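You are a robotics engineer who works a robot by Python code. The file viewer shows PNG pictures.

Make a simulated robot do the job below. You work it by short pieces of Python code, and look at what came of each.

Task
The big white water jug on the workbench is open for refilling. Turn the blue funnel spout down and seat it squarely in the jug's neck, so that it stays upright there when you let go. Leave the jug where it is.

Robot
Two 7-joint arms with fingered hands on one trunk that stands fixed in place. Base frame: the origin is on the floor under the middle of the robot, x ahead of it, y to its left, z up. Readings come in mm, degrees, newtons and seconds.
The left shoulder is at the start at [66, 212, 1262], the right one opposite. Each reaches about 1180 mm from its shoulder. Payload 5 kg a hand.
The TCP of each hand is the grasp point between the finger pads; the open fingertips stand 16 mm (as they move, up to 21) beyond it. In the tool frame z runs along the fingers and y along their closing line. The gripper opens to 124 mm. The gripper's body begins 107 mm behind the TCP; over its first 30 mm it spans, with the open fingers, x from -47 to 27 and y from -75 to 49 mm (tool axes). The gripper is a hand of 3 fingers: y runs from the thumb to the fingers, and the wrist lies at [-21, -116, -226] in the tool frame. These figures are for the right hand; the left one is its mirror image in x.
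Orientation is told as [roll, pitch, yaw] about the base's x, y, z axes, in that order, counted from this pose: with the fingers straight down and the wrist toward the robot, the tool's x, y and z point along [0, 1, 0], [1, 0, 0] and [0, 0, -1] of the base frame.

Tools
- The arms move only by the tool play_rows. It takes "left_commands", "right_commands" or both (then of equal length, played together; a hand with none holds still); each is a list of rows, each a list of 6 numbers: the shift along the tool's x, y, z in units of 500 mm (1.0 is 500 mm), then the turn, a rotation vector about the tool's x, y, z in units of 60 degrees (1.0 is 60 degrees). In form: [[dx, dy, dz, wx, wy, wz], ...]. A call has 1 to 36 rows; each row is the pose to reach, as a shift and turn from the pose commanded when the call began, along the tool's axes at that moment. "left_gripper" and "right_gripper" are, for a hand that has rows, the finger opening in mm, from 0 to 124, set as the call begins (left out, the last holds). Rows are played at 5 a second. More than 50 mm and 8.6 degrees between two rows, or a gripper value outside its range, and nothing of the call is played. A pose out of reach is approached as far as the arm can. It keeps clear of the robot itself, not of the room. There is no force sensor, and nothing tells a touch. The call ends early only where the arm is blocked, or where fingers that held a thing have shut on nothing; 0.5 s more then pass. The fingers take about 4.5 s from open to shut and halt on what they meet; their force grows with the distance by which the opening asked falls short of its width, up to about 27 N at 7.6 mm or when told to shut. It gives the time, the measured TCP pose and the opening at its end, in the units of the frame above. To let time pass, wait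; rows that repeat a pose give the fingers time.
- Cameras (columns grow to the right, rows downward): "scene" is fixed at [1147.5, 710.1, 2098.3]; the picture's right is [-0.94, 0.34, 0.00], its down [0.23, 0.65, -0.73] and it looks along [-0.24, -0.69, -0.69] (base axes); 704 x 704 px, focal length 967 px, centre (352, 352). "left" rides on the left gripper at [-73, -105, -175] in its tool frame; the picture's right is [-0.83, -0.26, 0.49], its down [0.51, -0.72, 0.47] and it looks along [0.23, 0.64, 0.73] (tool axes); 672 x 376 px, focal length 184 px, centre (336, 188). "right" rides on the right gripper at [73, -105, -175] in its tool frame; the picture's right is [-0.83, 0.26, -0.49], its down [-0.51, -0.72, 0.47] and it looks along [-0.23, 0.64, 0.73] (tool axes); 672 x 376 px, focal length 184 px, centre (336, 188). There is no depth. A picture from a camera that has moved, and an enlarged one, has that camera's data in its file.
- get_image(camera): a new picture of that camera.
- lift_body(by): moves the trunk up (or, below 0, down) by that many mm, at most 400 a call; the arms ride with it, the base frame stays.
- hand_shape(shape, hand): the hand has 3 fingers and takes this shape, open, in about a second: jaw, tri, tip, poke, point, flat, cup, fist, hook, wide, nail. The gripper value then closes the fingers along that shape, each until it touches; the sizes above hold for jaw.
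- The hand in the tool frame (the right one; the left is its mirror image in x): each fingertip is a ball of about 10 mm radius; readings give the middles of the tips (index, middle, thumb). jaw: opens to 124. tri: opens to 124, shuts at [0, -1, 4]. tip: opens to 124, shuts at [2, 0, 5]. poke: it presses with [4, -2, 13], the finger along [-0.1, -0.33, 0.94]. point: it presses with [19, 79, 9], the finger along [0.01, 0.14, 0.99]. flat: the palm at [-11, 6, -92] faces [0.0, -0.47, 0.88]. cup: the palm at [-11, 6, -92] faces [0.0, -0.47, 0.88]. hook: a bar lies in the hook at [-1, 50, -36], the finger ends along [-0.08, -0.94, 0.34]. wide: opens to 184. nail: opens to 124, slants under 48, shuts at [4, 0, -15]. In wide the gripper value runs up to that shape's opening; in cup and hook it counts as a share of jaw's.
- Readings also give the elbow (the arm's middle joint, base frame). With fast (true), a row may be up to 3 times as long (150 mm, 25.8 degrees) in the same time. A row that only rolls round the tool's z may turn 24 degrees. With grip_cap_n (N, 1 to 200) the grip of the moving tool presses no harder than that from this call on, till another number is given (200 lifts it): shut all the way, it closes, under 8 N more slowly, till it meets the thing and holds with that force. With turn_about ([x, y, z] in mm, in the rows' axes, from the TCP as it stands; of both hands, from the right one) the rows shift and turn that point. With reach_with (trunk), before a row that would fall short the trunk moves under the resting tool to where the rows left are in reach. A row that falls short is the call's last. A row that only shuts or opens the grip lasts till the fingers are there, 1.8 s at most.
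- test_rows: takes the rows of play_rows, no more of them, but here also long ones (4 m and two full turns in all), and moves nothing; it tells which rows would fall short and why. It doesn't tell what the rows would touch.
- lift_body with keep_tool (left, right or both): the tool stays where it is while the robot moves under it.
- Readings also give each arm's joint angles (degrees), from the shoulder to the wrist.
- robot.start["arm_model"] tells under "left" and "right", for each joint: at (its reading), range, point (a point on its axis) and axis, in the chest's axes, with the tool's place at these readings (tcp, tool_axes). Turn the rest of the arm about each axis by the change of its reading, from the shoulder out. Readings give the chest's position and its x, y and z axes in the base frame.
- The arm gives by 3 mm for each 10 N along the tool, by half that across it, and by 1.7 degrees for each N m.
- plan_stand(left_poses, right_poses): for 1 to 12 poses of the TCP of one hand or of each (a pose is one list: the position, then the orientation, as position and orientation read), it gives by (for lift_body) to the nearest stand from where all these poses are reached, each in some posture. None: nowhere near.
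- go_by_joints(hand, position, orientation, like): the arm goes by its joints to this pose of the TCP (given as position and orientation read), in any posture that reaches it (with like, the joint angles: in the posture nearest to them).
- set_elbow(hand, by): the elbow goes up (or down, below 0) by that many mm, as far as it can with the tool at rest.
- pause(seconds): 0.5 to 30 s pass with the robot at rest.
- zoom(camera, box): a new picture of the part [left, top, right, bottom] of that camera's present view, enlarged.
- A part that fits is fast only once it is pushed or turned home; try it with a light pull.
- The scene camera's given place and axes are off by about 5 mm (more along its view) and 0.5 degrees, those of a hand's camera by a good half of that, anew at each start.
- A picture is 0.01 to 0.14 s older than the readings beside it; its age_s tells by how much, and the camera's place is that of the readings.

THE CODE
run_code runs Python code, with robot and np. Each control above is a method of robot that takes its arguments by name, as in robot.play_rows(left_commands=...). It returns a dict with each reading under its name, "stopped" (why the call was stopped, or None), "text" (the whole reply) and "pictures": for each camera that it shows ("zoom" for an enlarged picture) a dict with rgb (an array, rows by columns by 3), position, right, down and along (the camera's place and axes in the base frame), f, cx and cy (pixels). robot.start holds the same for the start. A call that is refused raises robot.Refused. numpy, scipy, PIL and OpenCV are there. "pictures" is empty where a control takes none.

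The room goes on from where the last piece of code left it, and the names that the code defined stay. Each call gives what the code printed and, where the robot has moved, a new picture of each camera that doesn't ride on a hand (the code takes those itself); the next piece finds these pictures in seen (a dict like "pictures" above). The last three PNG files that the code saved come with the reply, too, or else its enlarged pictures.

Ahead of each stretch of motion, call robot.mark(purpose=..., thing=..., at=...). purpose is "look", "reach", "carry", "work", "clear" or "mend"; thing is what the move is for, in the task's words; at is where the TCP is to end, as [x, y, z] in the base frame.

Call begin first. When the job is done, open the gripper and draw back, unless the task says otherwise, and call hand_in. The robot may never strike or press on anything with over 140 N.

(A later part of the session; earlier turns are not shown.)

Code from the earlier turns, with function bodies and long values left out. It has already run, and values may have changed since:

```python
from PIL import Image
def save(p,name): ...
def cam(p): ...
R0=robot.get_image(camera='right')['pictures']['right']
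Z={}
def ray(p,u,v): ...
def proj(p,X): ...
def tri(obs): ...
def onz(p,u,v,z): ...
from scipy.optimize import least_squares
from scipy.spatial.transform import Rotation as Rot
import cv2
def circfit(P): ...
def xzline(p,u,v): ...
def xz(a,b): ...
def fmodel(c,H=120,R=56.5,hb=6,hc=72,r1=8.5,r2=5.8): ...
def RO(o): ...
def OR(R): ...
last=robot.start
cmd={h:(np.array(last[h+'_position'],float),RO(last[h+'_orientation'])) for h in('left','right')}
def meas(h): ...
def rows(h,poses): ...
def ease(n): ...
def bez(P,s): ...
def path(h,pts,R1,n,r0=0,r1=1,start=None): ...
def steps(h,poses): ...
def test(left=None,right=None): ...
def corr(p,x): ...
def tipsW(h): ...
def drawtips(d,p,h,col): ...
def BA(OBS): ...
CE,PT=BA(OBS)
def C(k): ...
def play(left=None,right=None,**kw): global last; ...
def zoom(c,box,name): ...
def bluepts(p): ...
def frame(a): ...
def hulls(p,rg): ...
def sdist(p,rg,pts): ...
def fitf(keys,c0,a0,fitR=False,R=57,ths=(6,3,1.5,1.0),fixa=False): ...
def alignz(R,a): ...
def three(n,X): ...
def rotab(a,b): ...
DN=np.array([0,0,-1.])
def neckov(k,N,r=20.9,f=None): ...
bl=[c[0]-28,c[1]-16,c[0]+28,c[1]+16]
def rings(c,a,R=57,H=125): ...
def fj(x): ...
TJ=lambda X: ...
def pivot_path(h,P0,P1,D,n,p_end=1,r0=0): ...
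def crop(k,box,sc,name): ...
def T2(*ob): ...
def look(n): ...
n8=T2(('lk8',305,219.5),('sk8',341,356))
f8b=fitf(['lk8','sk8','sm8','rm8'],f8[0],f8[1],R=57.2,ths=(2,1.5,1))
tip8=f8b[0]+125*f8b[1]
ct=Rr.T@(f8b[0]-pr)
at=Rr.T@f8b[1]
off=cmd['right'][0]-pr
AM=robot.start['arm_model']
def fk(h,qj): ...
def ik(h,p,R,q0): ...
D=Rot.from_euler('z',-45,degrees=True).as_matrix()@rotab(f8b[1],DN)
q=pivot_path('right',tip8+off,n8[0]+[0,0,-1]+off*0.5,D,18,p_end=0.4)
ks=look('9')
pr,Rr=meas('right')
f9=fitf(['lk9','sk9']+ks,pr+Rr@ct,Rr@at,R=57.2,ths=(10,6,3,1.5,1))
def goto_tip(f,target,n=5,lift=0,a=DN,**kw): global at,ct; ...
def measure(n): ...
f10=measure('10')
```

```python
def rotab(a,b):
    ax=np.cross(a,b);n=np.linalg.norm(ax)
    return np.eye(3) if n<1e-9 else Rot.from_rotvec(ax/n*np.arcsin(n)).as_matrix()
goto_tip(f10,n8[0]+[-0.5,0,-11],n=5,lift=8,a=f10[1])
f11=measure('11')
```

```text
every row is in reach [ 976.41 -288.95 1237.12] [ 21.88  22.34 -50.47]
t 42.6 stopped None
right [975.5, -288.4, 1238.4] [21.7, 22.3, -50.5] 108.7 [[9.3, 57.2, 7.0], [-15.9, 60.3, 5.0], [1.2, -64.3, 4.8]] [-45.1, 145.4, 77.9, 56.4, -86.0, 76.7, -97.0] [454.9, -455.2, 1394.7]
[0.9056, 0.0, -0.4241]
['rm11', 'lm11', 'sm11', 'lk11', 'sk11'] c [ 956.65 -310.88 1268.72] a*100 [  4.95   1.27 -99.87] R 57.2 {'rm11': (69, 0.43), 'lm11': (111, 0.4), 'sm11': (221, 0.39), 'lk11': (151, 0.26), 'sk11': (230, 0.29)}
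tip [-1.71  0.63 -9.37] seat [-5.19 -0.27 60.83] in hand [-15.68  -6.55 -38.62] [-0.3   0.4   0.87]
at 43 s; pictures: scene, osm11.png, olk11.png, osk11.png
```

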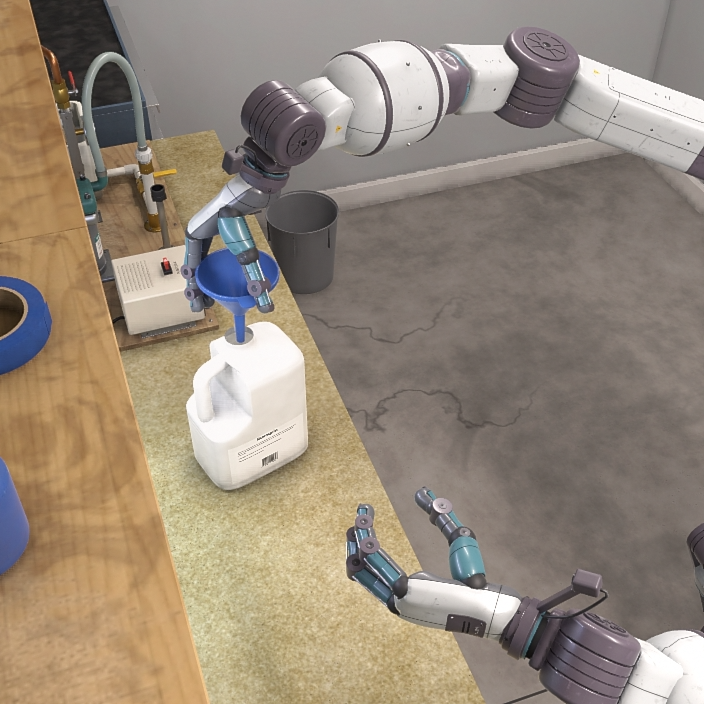

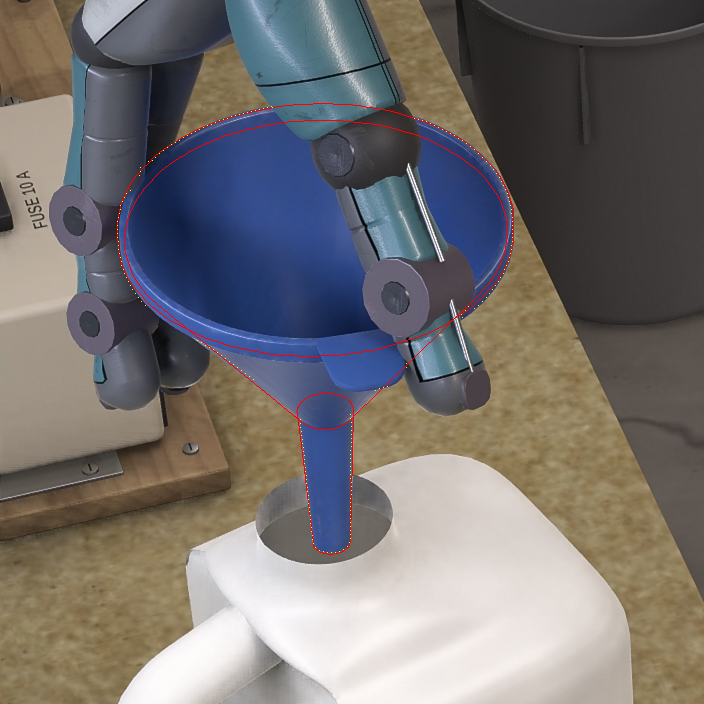

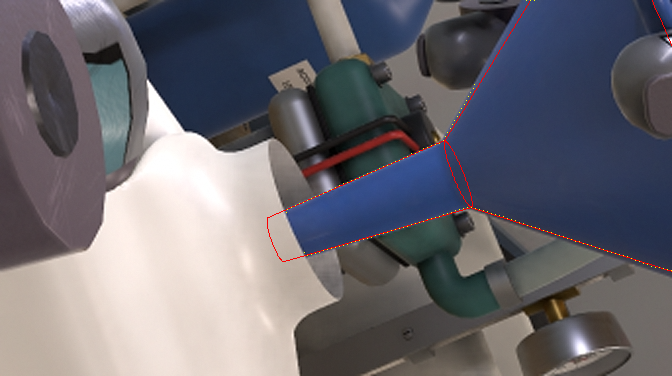

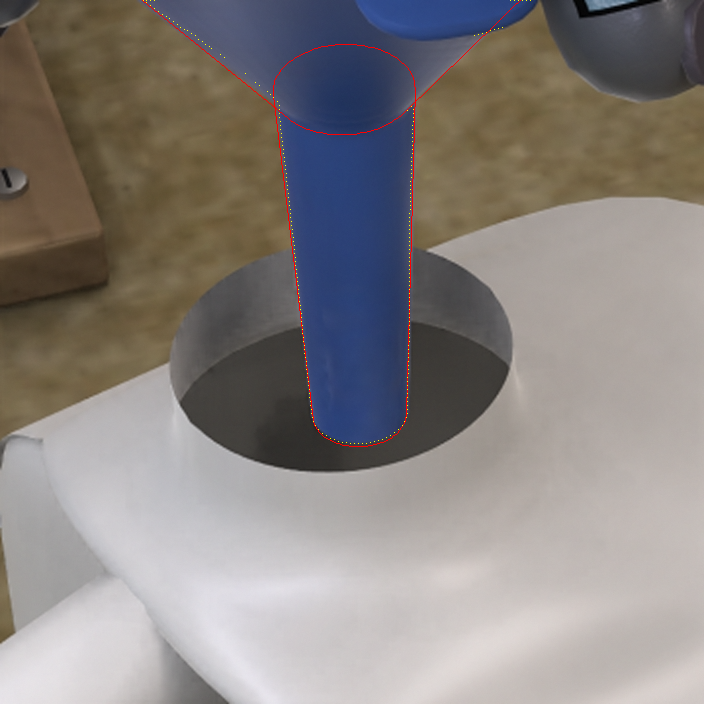

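```python
def shift(k1,k2,box):
    a,b=[cv2.cvtColor(Z[k]['rgb'],cv2.COLOR_RGB2GRAY)[box[1]:box[3],box[0]:box[2]].astype(np.float32) for k in(k1,k2)]
    return cv2.findTransformECC(a,b,np.eye(2,3,dtype=np.float32),cv2.MOTION_TRANSLATION)[1][:,2]
print('jug px (8 px/mm)',shift('sk10','sk11',(430,180,700,400)),'ref',shift('sk10','sk11',(0,100,140,320)))
print('jug 8->10',shift('sk8','sk10',(0,500,400,700)))
print('funnel in hand px',shift('rm10','rm11',(255,230,305,305)),shift('rm10','rm11',(380,300,480,340)))
Image.open('rn.png').save('a.png');Image.open('ln.png').save('b.png')
a=Z['sn']['rgb'].astype(float);b=Z['sk11']['rgb'].astype(float)
Image.fromarray(np.clip((np.hstack([a,b])-25)*3.5,0,255).astype(np.uint8)).save('c.png')
```

```text
jug px (8 px/mm) [ 0.26 -0.4 ] ref [-0.    0.02]
jug 8->10 [0.63 0.02]
funnel in hand px [-0.89 -0.46] [-0.32  0.23]
at 43 s; pictures: a.png, b.png, c.png
```

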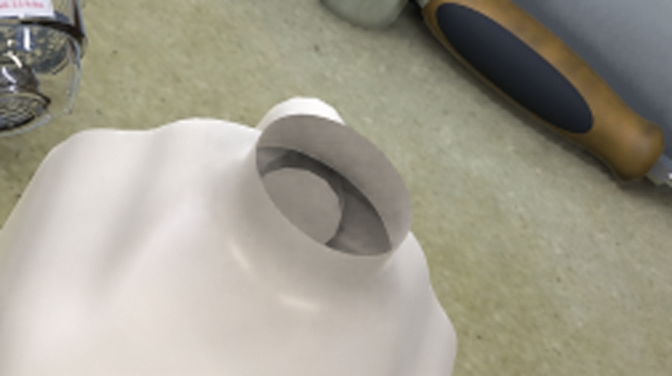

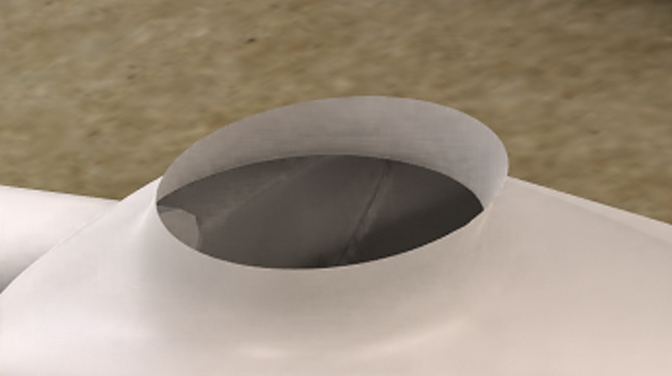

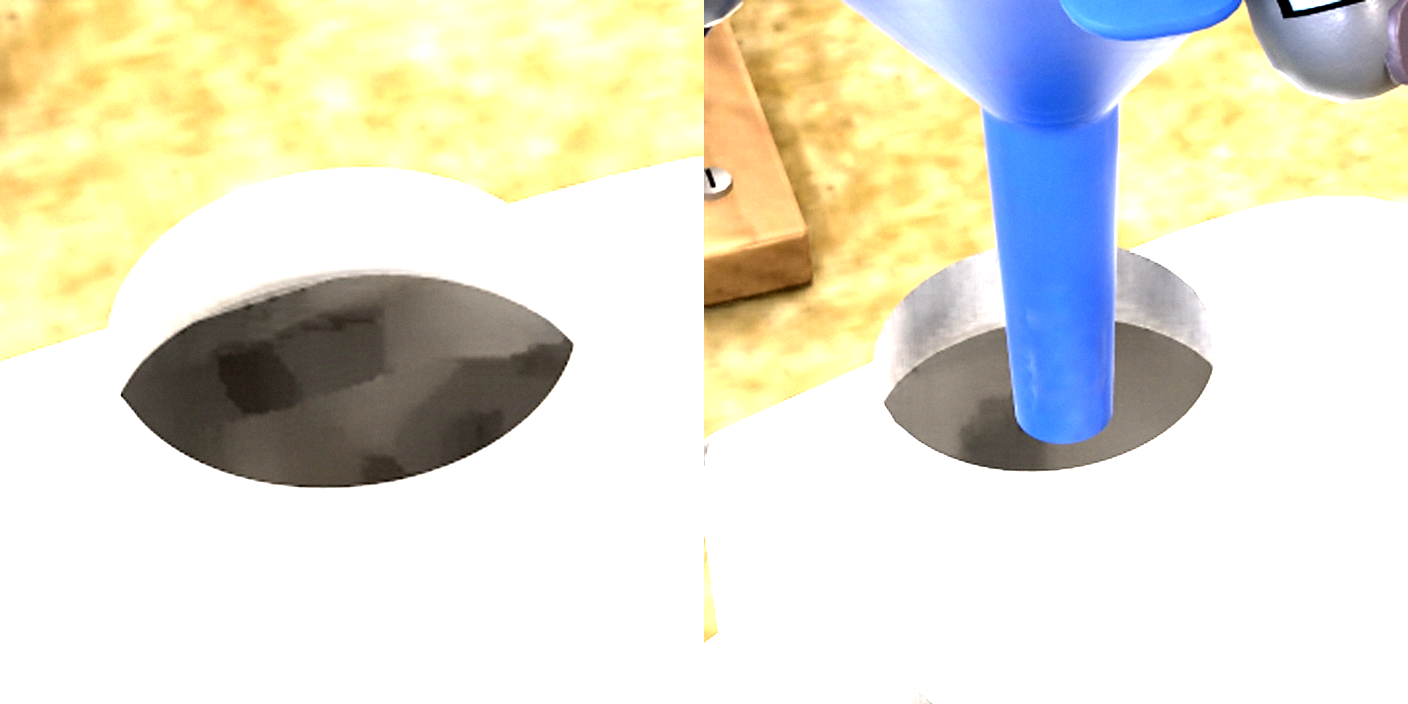

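```python
p,R=cmd['right']
play(right=path('right',[p+[0.3,0,-7]],None,3));print(last['chest axes'][0],cmd['right'][0])
f12=measure('12')
print('jug px (8 px/mm)',shift('sk11','sk12',(430,180,700,400)))
print('funnel in hand px',shift('rm11','rm12',(255,230,305,305)),shift('rm11','rm12',(380,300,480,340)))
```

```text
t 43.5 stopped None
right [974.8, -287.9, 1236.6] [21.8, 22.2, -50.6] 108.7 [[8.4, 56.6, 7.4], [-15.9, 60.3, 5.0], [2.0, -63.6, 4.3]] [-45.2, 145.3, 77.6, 56.6, -86.0, 76.4, -96.9] [460.7, -454.0, 1395.3]
[0.9058, -0.0002, -0.4237] [ 976.71 -288.95 1230.12]
['rm12', 'lm12', 'sm12', 'lk12', 'sk12'] c [ 956.32 -307.63 1268.98] a*100 [  0.44  -4.91 -99.88] R 57.2 {'rm12': (106, 0.49), 'lm12': (129, 0.5), 'sm12': (230, 0.38), 'lk12': (170, 0.32), 'sk12': (197, 0.29)}
tip [-7.67 -3.85 -9.13] seat [-7.98 -0.39 61.09] in hand [-13.26  -8.98 -39.02] [-0.36  0.42  0.83]
jug px (8 px/mm) [ 0.63 -0.14]
funnel in hand px [-1.28 -0.61] [3.16 3.27]
at 43 s; pictures: scene, osm12.png, olk12.png, osk12.png
```

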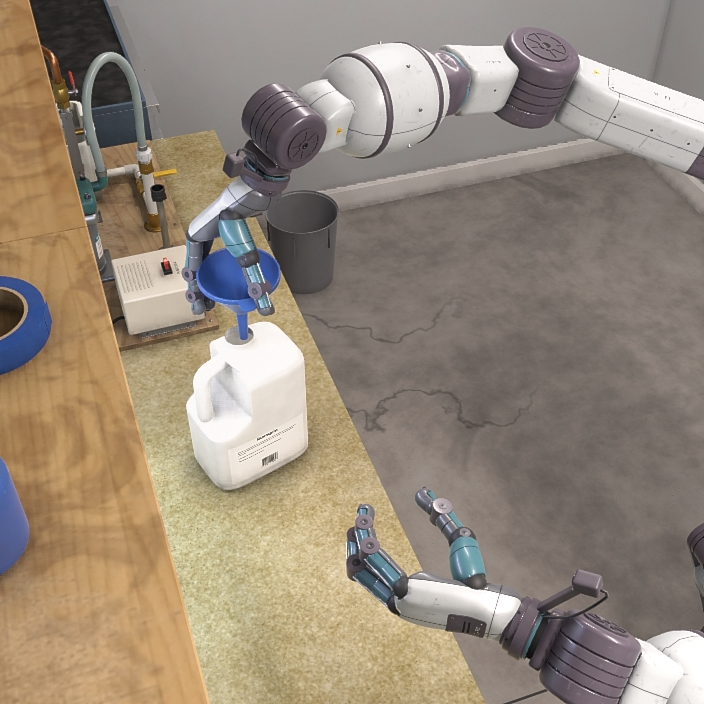

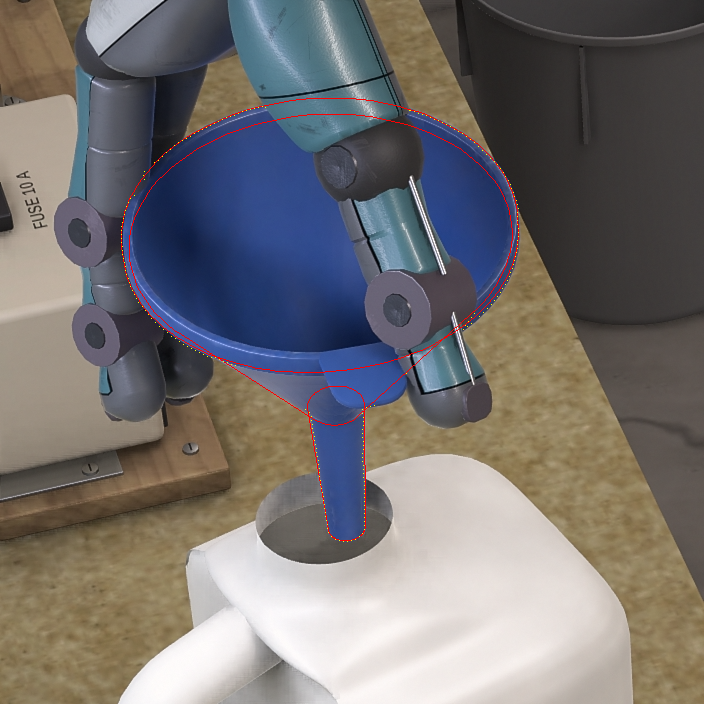

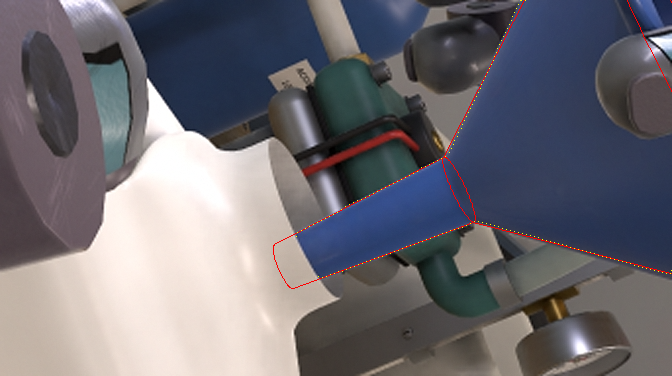

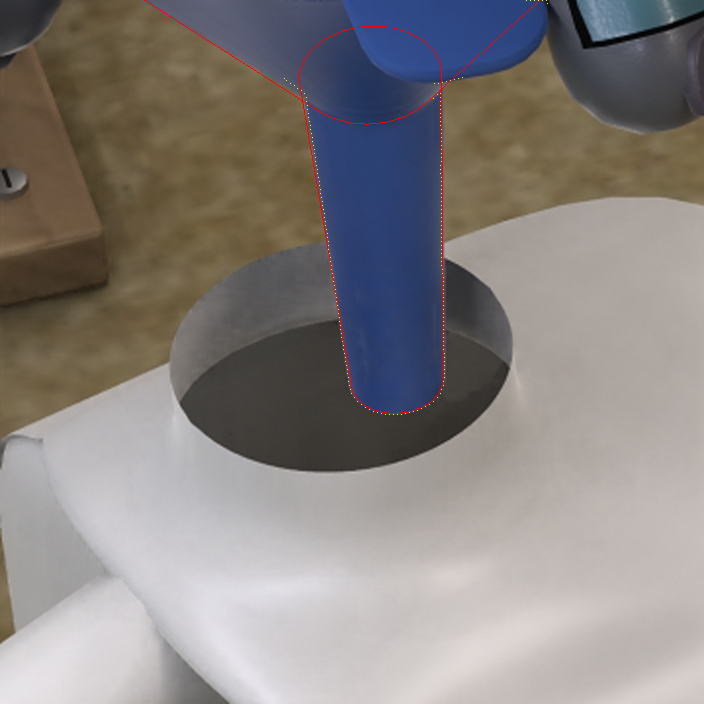

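```python
pr,Rr=meas('right');ct=Rr.T@(f12[0]-pr);at=Rr.T@f12[1]
R1=rotab(f12[1],DN)@Rr
for hz in(45,35,25,15):
    P1=n8[0]+[0,0,hz]-R1@(ct+125*at)
    q=path('right',[cmd['right'][0]+[0,0,30],P1],R1,8,r0=0.15)
    t=robot.test_rows(right_commands=rows('right',q))['text'];print(hz,P1,OR(R1),t.split('\n')[0])
```

```text
45 [ 982.88 -288.62 1291.81] [ 23.55  24.53 -49.91] right hand would fall short: row 6, 7, 8 (row 6: joint 2 at its end (1 is at the shoulder); short by 5.0 mm and 0.0 degrees; another posture of the arm reaches the last pose; with reach_with the robot looks for a place from which the rows are in reach)
35 [ 982.88 -288.62 1281.81] [ 23.55  24.53 -49.91] right hand would fall short: row 7 (row 7: joint 2 at its end (1 is at the shoulder); short by 5.0 mm and 0.0 degrees; another posture of the arm reaches the last pose; with reach_with the robot looks for a place from which the rows are in reach)
25 [ 982.88 -288.62 1271.81] [ 23.55  24.53 -49.91] every row is in reach
15 [ 982.88 -288.62 1261.81] [ 23.55  24.53 -49.91] every row is in reach
at 43 s; pictures: scene
```

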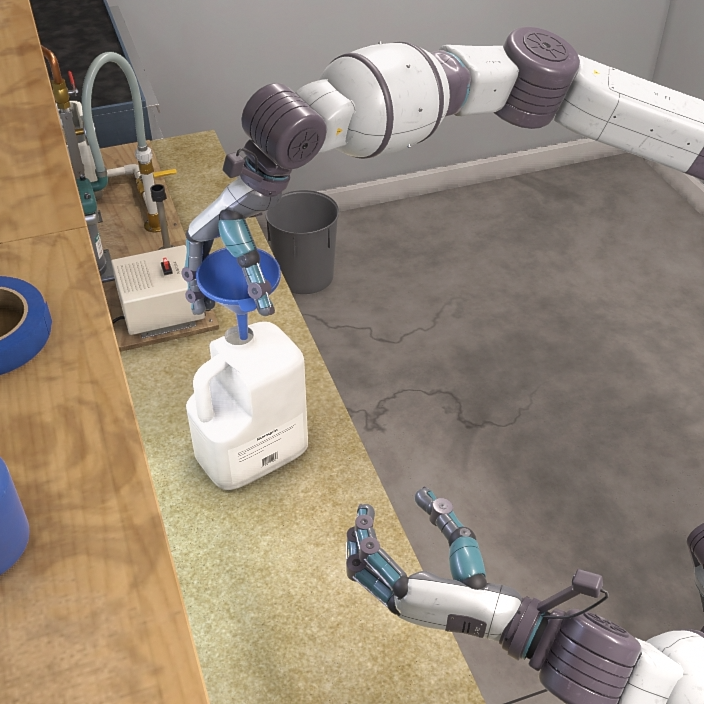

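```python
P1=np.array([979,-290,1276.]);R1=RO([23,23,-50])
q=path('right',[cmd['right'][0]+[0,0,30],P1],R1,7,r0=0.15)
t=robot.test_rows(right_commands=rows('right',q))['text'];print(t)
if t.startswith('every row'):
    robot.mark(purpose='mend',thing='blue funnel',at=[float(x) for x in P1])
    play(right=q);print(last['chest axes'][0])
    f13=measure('13')
```

```text
every row is in reach
right fingertips at the last pose, as now bent (base frame): [[1019.0, -321.0, 1251.0], [1002.0, -336.0, 1242.0], [943.0, -241.0, 1298.0]]
t 45.2 stopped stopped in row 7 (right hand): the held thing left the tool; the commanded pose is now the measured one
right [978.8, -289.6, 1277.1] [22.9, 23.1, -50.0] 98.2 [[7.7, 56.6, 5.1], [-15.4, 55.1, 4.8], [-0.3, -59.8, 3.0]] [-43.3, 146.7, 78.9, 52.8, -84.3, 78.7, -99.2] [461.6, -444.3, 1410.4]
clock: 45.2
left_position: [888.3, 111.3, 1229.8]
left_orientation: [-93.9, 0.3, 3.0]
left_grip_width: 50.6
left_shape: jaw
left_fingertips: [[-8.1, 34.0, 5.4], [15.7, 34.2, 5.5], [0.4, -35.7, 4.3]]
left_joint angles: [70.6, 31.3, -22.6, 88.9, 94.9, -38.3, 51.2]
left_elbow: [386.2, 447.9, 992.7]
right_position: [978.8, -289.6, 1277.1]
right_orientation: [22.9, 23.1, -50.0]
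right_grip_width: 98.2
right_shape: jaw
right_fingertips: [[7.7, 56.6, 5.1], [-15.4, 55.1, 4.8], [-0.3, -59.8, 3.0]]
right_joint angles: [-43.3, 146.7, 78.9, 52.8, -84.3, 78.7, -99.2]
right_elbow: [461.6, -444.3, 1410.4]
right joints allow a turn about the tool's z of: [0.0, -60.0]
trunk travel left (down, up): [-454.0, 109.0]
chest position: [47.8, -1.0, 1269.8]
chest axes: [[0.9046, 0.0, -0.4263], [0.0, 1.0, 0.0001], [0.4263, -0.0001, 0.9046]]
stopped in row 7 (right hand): the held thing left the tool; the commanded pose is now the measured one
[0.9046, 0.0, -0.4263]
Traceback (most recent call last):
  File "code47", line 8, in <module>
    f13=measure('13')
  File "code42", line 17, in measure
    f=fitf([ks[1],ks[0],ks[2],'lk'+n,'sk'+n],pr+Rr@ct,Rr@at,R=57.2,ths=(10,6,3,1.5,1));print('tip',f[0]+125*f[1]-n8[0],'seat',f[0]+54.7*f[1]-n8[0],'in hand',Rr.T@(f[0]-pr),Rr.T@f[1]);return f
  File "code20", line 21, in fitf
    a0,u,v=frame(np.array(a0,float));x=np.r_[c0,0,0,R].astype(float);P={k:bluepts(Z[k]) for k in keys};Cs={k:C(k) for k in keys}
                                                                          ~~~~~~~^^^^^^
  File "code20", line 8, in bluepts
    return np.concatenate([c[::4,0] for c in cs if cv2.contourArea(c)>300])+0.5
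           ~~~~~~~~~~~~~~^^^^^^^^^^^^^^^^^^^^^^^^^^^^^^^^^^^^^^^^^^^^^^^^^^
ValueError: need at least one array to concatenate
at 46 s; pictures: scene, sm13.png, lk13.png, sk13.png
```

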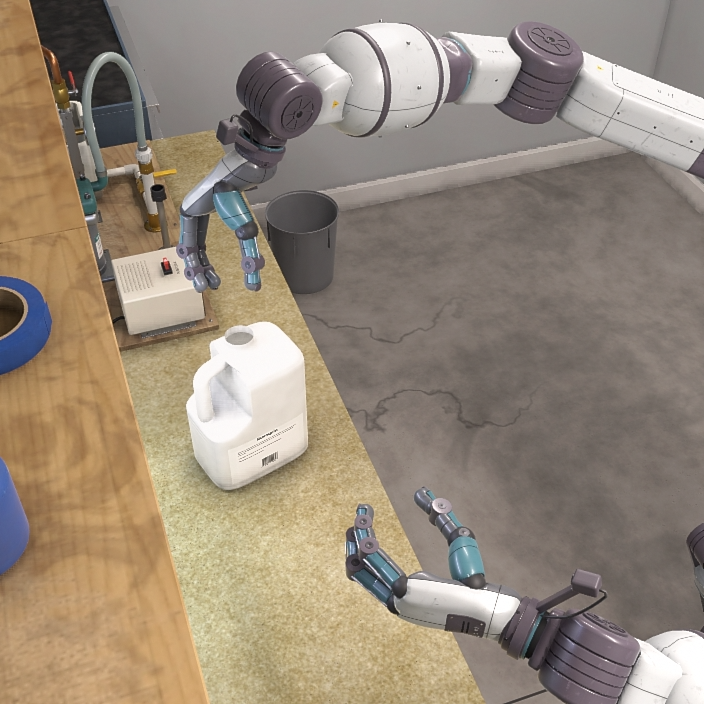

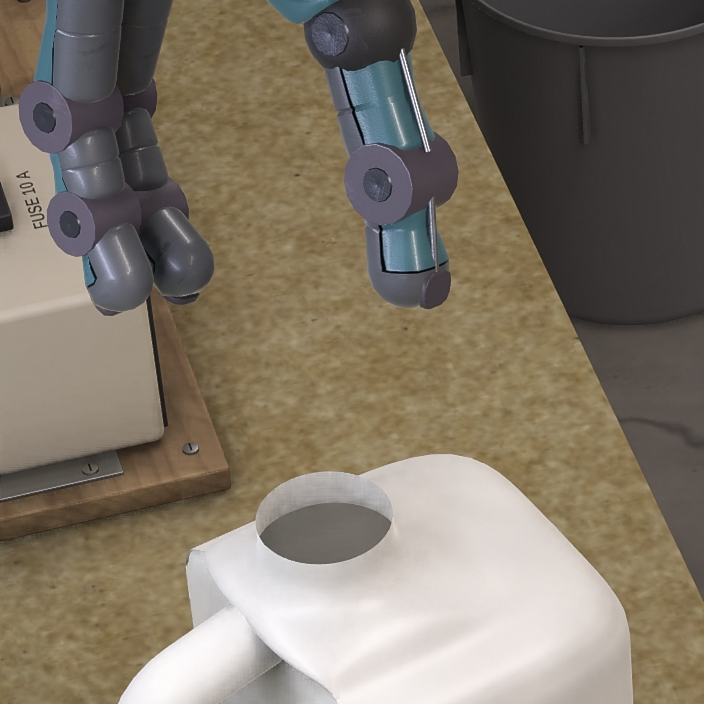

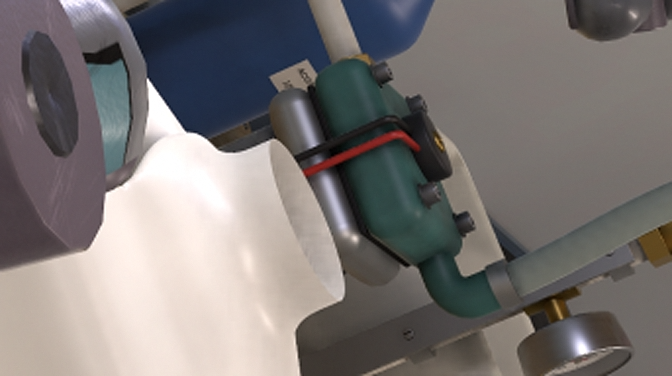

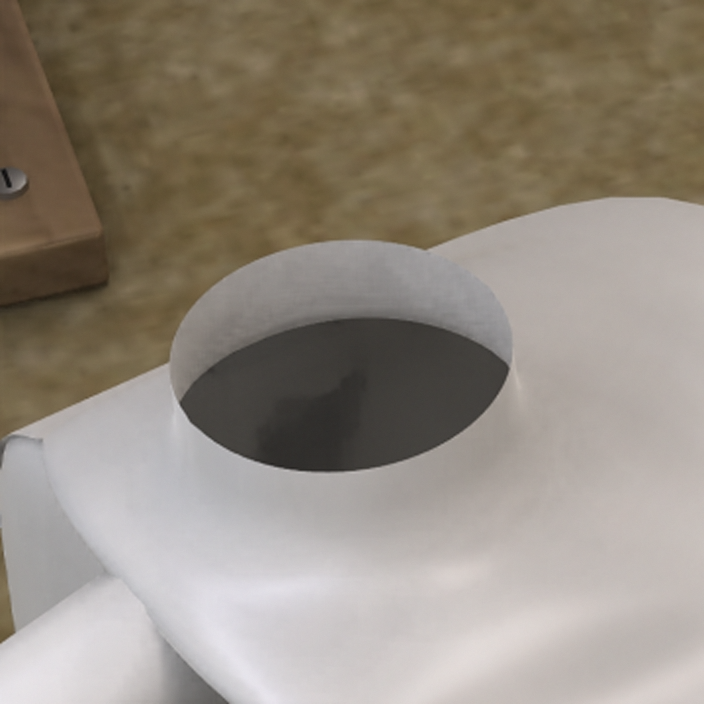

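```python
Z['r14']=robot.get_image(camera='right')['pictures']['right'];save(Z['r14'],'r14.png')
Z['l14']=robot.get_image(camera='left')['pictures']['left'];save(Z['l14'],'l14.png')
c=proj(Z['r14'],n8[0]);zoom('right',[c[0]-35,c[1]-20,c[0]+35,c[1]+20],'rk14')
```

```text
at 48 s; pictures: r14.png, l14.png, rk14.png
```

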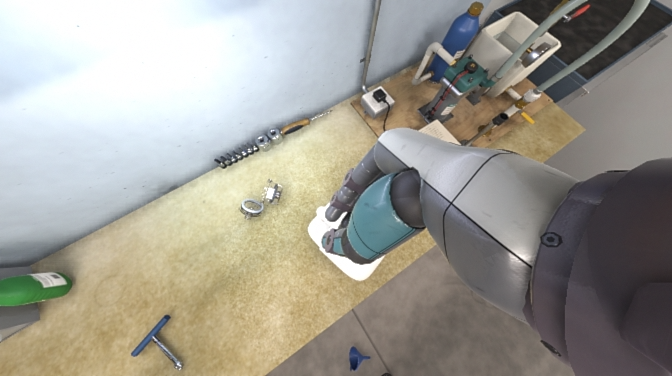

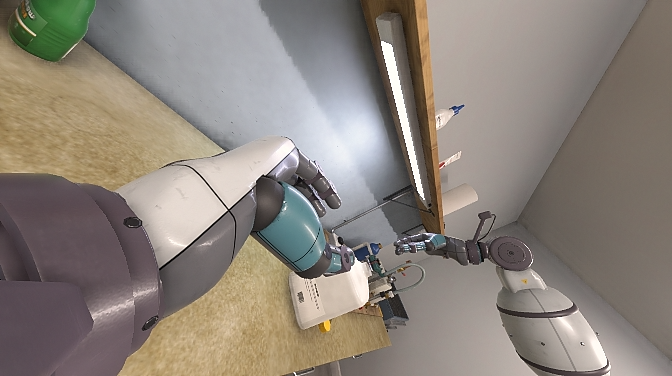

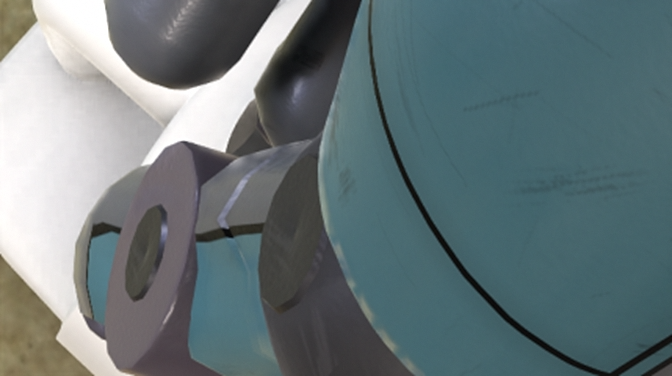

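```python
Z['r15']=robot.get_image(camera='right')['pictures']['right'];save(Z['r15'],'r15.png')
Z['s15']=robot.get_image(camera='scene')['pictures']['scene'];save(Z['s15'],'s15.png')
zoom('right',[315,328,400,376],'rf15')
F=onz(C('r14'),356,358,40);print(F,proj(C('s15'),F))
for o in([0,0,0],[0,30,0],[0,0,-45]):
    print(o,robot.plan_stand(left_poses=[list(map(float,F))+o])['text'],robot.plan_stand(right_poses=[list(map(float,F))+o])['text'])
```

```text
[295.67 -21.12  40.  ] [608.93 723.16]
[0, 0, 0] by: None by: None
[0, 30, 0] by: None by: -300.0
[0, 0, -45] by: None by: None
at 48 s; pictures: scene, r15.png, s15.png, rf15.png
```

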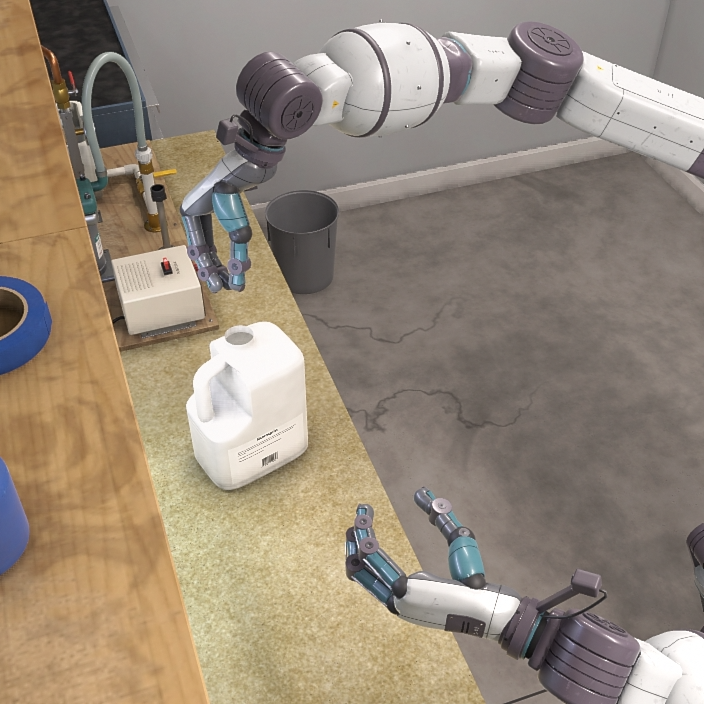

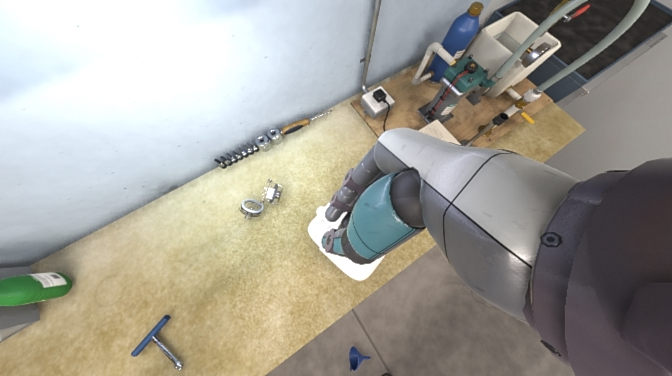

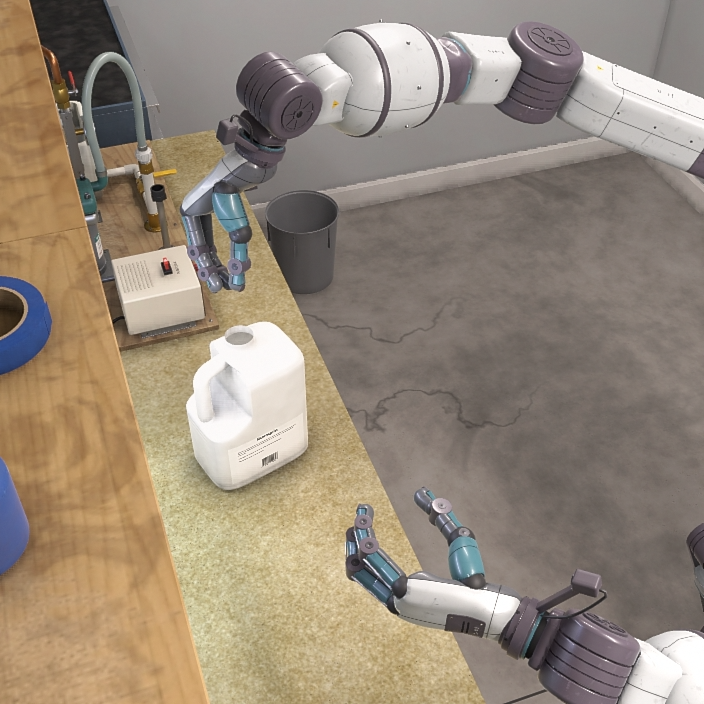

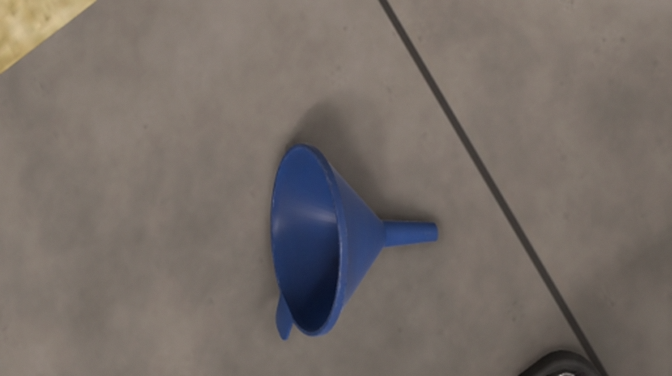

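```python
tipF=onz(C('rf15'),437,232,5.3);cF=onz(C('rf15'),305,240,52.5);print(tipF,cF,np.linalg.norm(tipF-cF))
aF=(tipF-cF)/np.linalg.norm(tipF-cF)
f15=fitf(['rf15'],cF,aF,R=57.2);print(f15[0]+125*f15[1],aF)
print('tab',onz(C('rf15'),283,332,10),'toe',onz(C('rf15'),560,352,20),onz(C('s15'),655,665,20),onz(corr(R0,CE[2]),100,352,20),onz(corr(R0,CE[2]),147,362,20))
print(robot.plan_stand(right_poses=[[296,-21,40,0,30,0]]))
```

```text
[229.2  -95.58   5.3 ] [307.51  -8.4   52.5 ] 126.33578614679719
['rf15'] c [303.02  -6.64  39.49] a*100 [-63.09 -67.46 -38.33] R 57.2 {'rf15': (118, 0.45)}
[224.16 -90.97  -8.42] [-0.62 -0.69 -0.37]
tab [247.37  49.61  10.  ] toe [ 116.19 -134.17   20.  ] [ 114.87 -115.68   20.  ] [101.06 106.91  20.  ] [ 108.87 -100.48   20.  ]
{'stopped': None, 'text': 'by: -300.0', 'by': -300.0, 'pictures': {}}
at 48 s; pictures: scene, orf15.png
```

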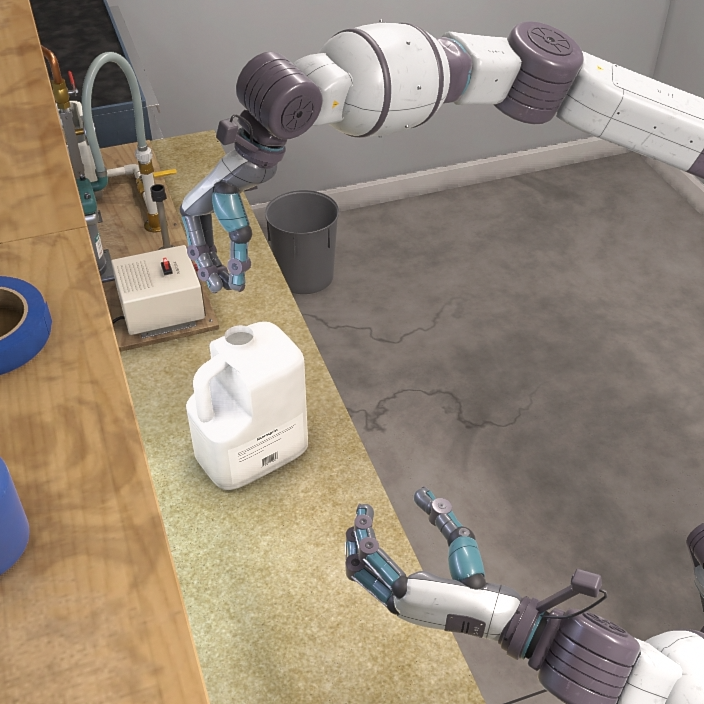

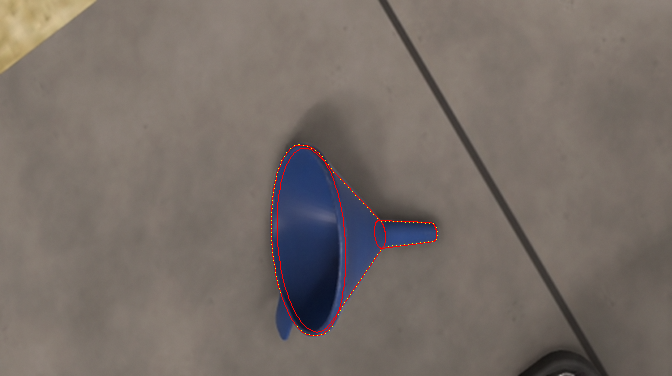

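```python
for n in['5','6','8','9','10','11','12','13']:
    k='lk'+n
    try: sh=shift('lk8',k,(190,0,330,85))
    except Exception as e: sh=None
    print(k,Z[k]['position'],proj(C(k),n8[0]),sh)
def fixL(k,ref='lk8'):
    for key in('position','right','down','along'):Z[k][key]=Z[ref][key]
for n,f in(('8',f8b),('10',f10),('11',f11),('12',f12)):
    fixL('lk'+n);fixL('lm'+n)
    g=fitf(['lm'+n,'sm'+n,'lk'+n,'sk'+n],f[0],f[1],R=57.2,ths=(4,2,1.5,1));print(n,'tip',g[0]+125*g[1]-n8[0])
fixL('lk13');neckov('lk13',n8[0],r=20.7);neckov('sk13',n8[0],r=20.7)
```

```text
lk5 [ 775.9  283.8 1291.5] [307.79 220.84] [ 0.47 -0.03]
lk6 [ 775.5  283.3 1292.1] [306.48 220.52] [ 3.65 -1.87]
lk8 [ 775.6  283.2 1292.1] [306.59 220.93] [ 0. -0.]
lk9 [ 775.4  283.1 1292.2] [306.08 220.25] [-0.07 -0.08]
lk10 [ 775.4  283.1 1292.2] [306.08 220.25] [-0.08 -0.09]
lk11 [ 775.2  283.4 1292.2] [306.2 220.4] [-0.46  0.15]
lk12 [ 774.9  283.9 1293.3] [299.79 221.75] [-0.8  -0.15]
lk13 [ 775.1  282.7 1290.9] [309.81 213.94] [0.14 0.09]
['lm8', 'sm8', 'lk8', 'sk8'] c [ 931.72 -260.19 1254.07] a*100 [ 31.3  -40.21 -86.04] R 57.2 {'lm8': (67, 0.39), 'sm8': (113, 0.3), 'lk8': (91, 0.48), 'sk8': (205, 0.25)}
8 tip [ 6.29 -0.53 -6.74]
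['lm10', 'sm10', 'lk10', 'sk10'] c [ 963.97 -309.21 1274.51] a*100 [  5.69   0.48 -99.84] R 57.2 {'lm10': (116, 0.5), 'sm10': (236, 0.36), 'lk10': (172, 0.27), 'sk10': (231, 0.32)}
10 tip [ 6.54  1.31 -3.54]
['lm11', 'sm11', 'lk11', 'sk11'] c [ 956.94 -310.22 1268.67] a*100 [  4.73   0.68 -99.89] R 57.2 {'lm11': (105, 0.43), 'sm11': (230, 0.4), 'lk11': (152, 0.25), 'sk11': (217, 0.29)}
11 tip [-1.7   0.55 -9.44]
['lm12', 'sm12', 'lk12', 'sk12'] c [ 956.36 -307.3  1268.36] a*100 [  0.59  -4.89 -99.88] R 57.2 {'lm12': (95, 0.51), 'sm12': (227, 0.39), 'lk12': (155, 0.31), 'sk12': (188, 0.27)}
12 tip [-7.45 -3.5  -9.74]
at 48 s; pictures: osk12.png, nlk13.png, nsk13.png
```

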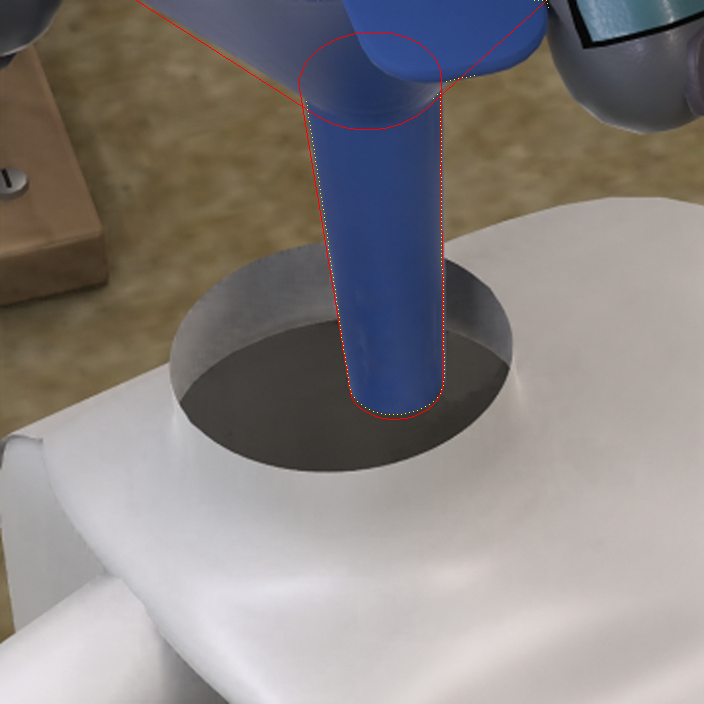

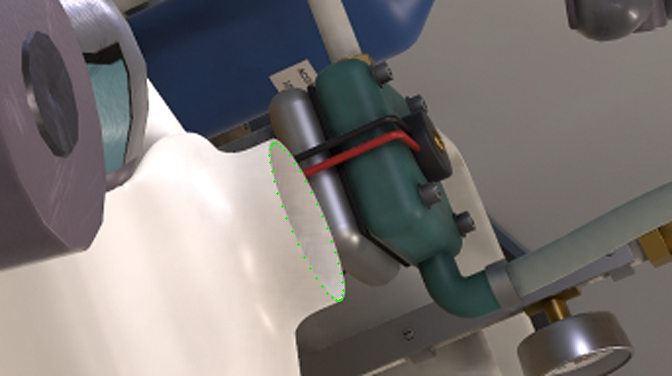

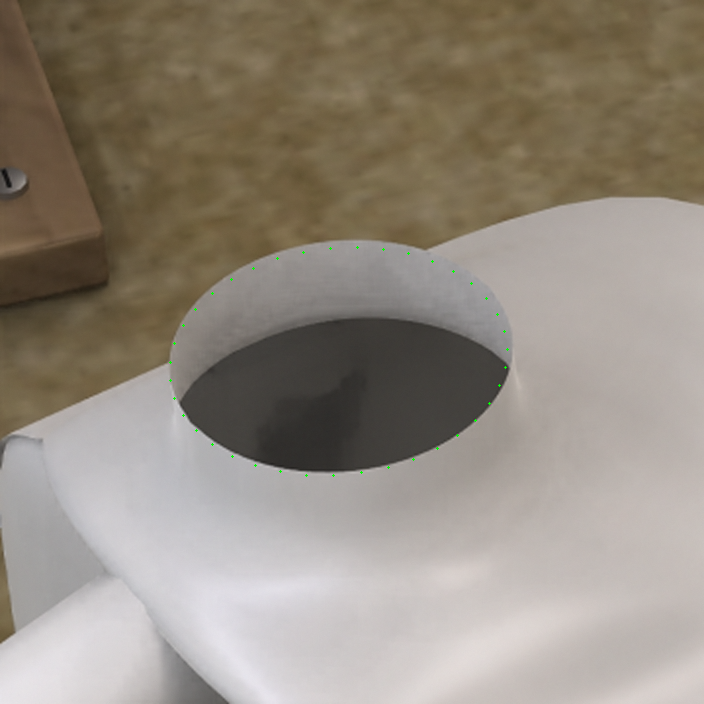

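```python
aF=f15[1];cF=np.array([307.5,-8.5,54.])
up=np.array([0,0,1.])-aF*aF[2];up/=np.linalg.norm(up);side=np.cross(aF,up);print('up',up,'side',side)
o,d=ray(C('rf15'),283,337);tb=o+d*((cF-o)@aF)/(d@aF)-cF;print('tab',tb@up,tb@side)
def ps(h,poses): return robot.plan_stand(**{h+'_poses':[[float(x) for x in np.r_[p,OR(R)]] for p,R in poses]})['by']
def Ryz(y,z): return np.c_[np.cross(y,z),y,z]
import time
for h in('right','left'):
    for ang in(-110,-90,-65,65,90,110):
        th=np.cos(np.radians(ang))*up+np.sin(np.radians(ang))*side
        R=Ryz(-th,aF);t0=time.time();print(h,'across, thumb at',ang,ps(h,[(cF,R),(cF-aF*50,R)]),round(time.time()-t0,1))
    for tl in(35,22,10):
        z=np.cos(np.radians(tl))*aF-np.sin(np.radians(tl))*up;y=-(np.cos(np.radians(tl))*up+np.sin(np.radians(tl))*aF)
        R=Ryz(y,z);p=cF+aF*20+up*44;print(h,'pinch',tl,ps(h,[(p,R),(p-z*60,R)]))
for yaw in(0,-20,-40):print('left seat',yaw,ps('left',[(n8[0]+[0,0,z],RO([0,0,yaw])) for z in(55,150)]))
```

```text
up [-0.26 -0.28  0.92] side [-0.73  0.68  0.  ]
tab -15.514529263687521 71.93582560131443
right across, thumb at -110 None 0.2
right across, thumb at -90 None 0.1
right across, thumb at -65 -400.0 0.1
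right across, thumb at 65 -400.0 0.1
right across, thumb at 90 -400.0 0.1
right across, thumb at 110 None 0.1
right pinch 35 -200.0
right pinch 22 -300.0
right pinch 10 -400.0
left across, thumb at -110 None 0.1
left across, thumb at -90 None 0.1
left across, thumb at -65 -400.0 0.1
left across, thumb at 65 -400.0 0.1
left across, thumb at 90 -400.0 0.1
left across, thumb at 110 -400.0 0.1
left pinch 35 None
left pinch 22 -300.0
left pinch 10 -300.0
left seat 0 None
left seat -20 None
left seat -40 None
at 48 s; pictures: scene
```

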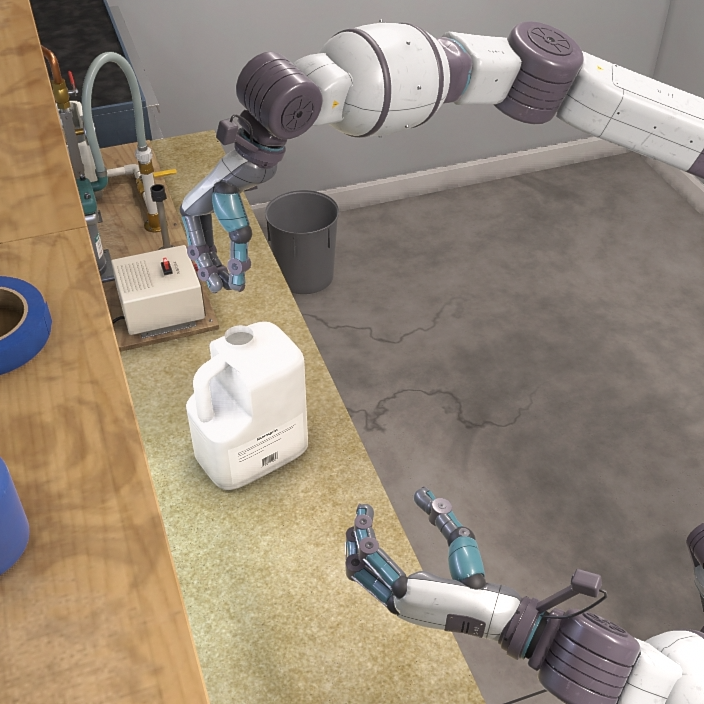

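```python
print(Z['r14']['position']-n8[0],cmd['right'][0],OR(cmd['right'][1]))
qr=path('right',[[900,-300,1300],[520,-340,1230]],RO([0,10,0]),20)
ql=path('left',[[600,330,1250]],RO([-70,0,10]),20)
print(steps('right',qr),steps('left',ql))
test(left=ql,right=qr)
def camat(h,p,R):
    s=1 if h=='right' else -1
    return dict(position=p+R@np.array([73*s,-105,-175]),right=R@np.array([-0.83,0.26*s,-0.49*s]),down=R@np.array([-0.51*s,-0.72,0.47]),along=R@np.array([-0.23*s,0.64,0.73]),f=184.4,cx=336,cy=188)
for i,(p,R) in enumerate(qr[:9]):
    c=camat('right',p,R);print(i,p,c['position']-n8[0],proj(c,n8[0]))
```

```text
[ -0.65  36.82 338.14] [ 978.8 -289.6 1277.1] [ 22.9  23.1 -50. ]
(np.float64(42.251820712077134), np.float64(4.824914167256998)) (np.float64(28.514445866030087), np.float64(1.950763255229633))
every row is in reach
left fingertips at the last pose, as now bent (base frame): [[633.0, 328.0, 1257.0], [633.0, 336.0, 1234.0], [564.0, 319.0, 1250.0]]
right fingertips at the last pose, as now bent (base frame): [[529.0, -331.0, 1222.0], [529.0, -354.0, 1222.0], [501.0, -339.0, 1228.0]]
0 [ 977.82 -289.73 1277.38] [ -1.8   37.16 339.68] [349.39 233.57]
1 [ 974.76 -290.13 1278.17] [ -5.35  38.31 340.3 ] [347.78 232.84]
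2 [ 969.32 -290.82 1279.32] [-11.65  40.14 341.16] [345.09 231.37]
3 [ 961.   -291.86 1280.63] [-21.26  42.49 342.01] [341.38 228.75]
4 [ 949.26 -293.28 1281.81] [-34.79  45.18 342.53] [336.79 224.54]
5 [ 933.52 -295.14 1282.59] [-52.88  47.99 342.41] [331.67 218.26]
6 [ 913.33 -297.48 1282.68] [-76.03  50.7  341.32] [326.51 209.52]
7 [ 888.4  -300.32 1281.83] [-104.51   53.06  339.02] [322.01 198.19]
8 [ 858.74 -303.64 1279.89] [-138.28   54.86  335.36] [318.92 184.46]
at 48 s; pictures: scene
```

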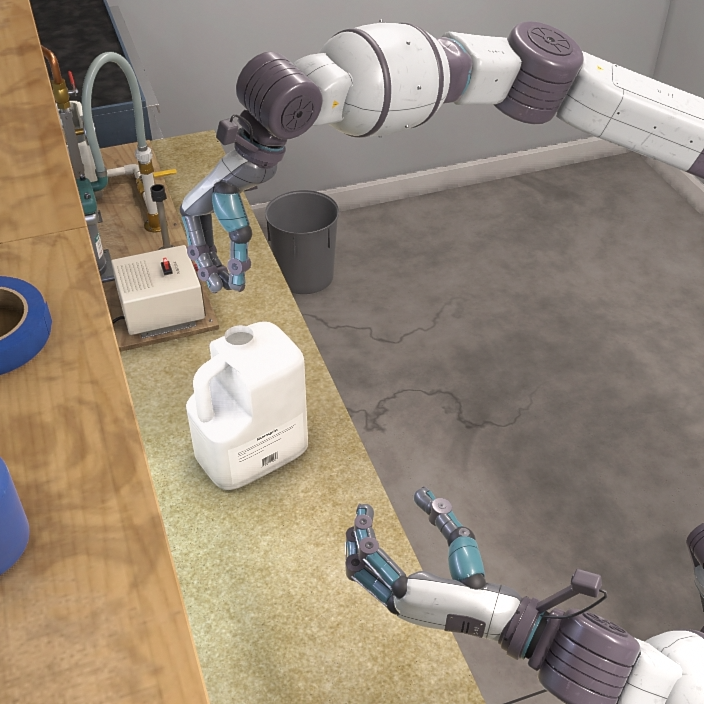

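```python
robot.mark(purpose='mend',thing='blue funnel',at=[520,-340,1230])
play(right=path('right',[qr[5][0]],qr[5][1],7),right_gripper=124)
p=robot.get_image(camera='right')['pictures']['right'];c=proj(p,n8[0])
zoom('right',[c[0]-35,c[1]-20,c[0]+35,c[1]+20],'rk16')
zoom('right',[c[0]-90,c[1]-50,c[0]+90,c[1]+50],'rj16')
Image.fromarray(np.clip(255*(Z['rk16']['rgb']/255.)**0.55,0,255).astype(np.uint8)).save('a.png')
```

```text
t 50.0 stopped None
right [934.0, -295.8, 1281.3] [19.2, 18.9, -39.9] 115.2 [[8.3, 67.5, 4.5], [-16.5, 69.1, 4.9], [-0.2, -69.9, 3.5]] [-40.4, 141.6, 77.4, 62.6, -84.8, 78.7, -107.3] [429.5, -480.3, 1418.0]
at 50 s; pictures: scene, rk16.png, rj16.png, a.png
```

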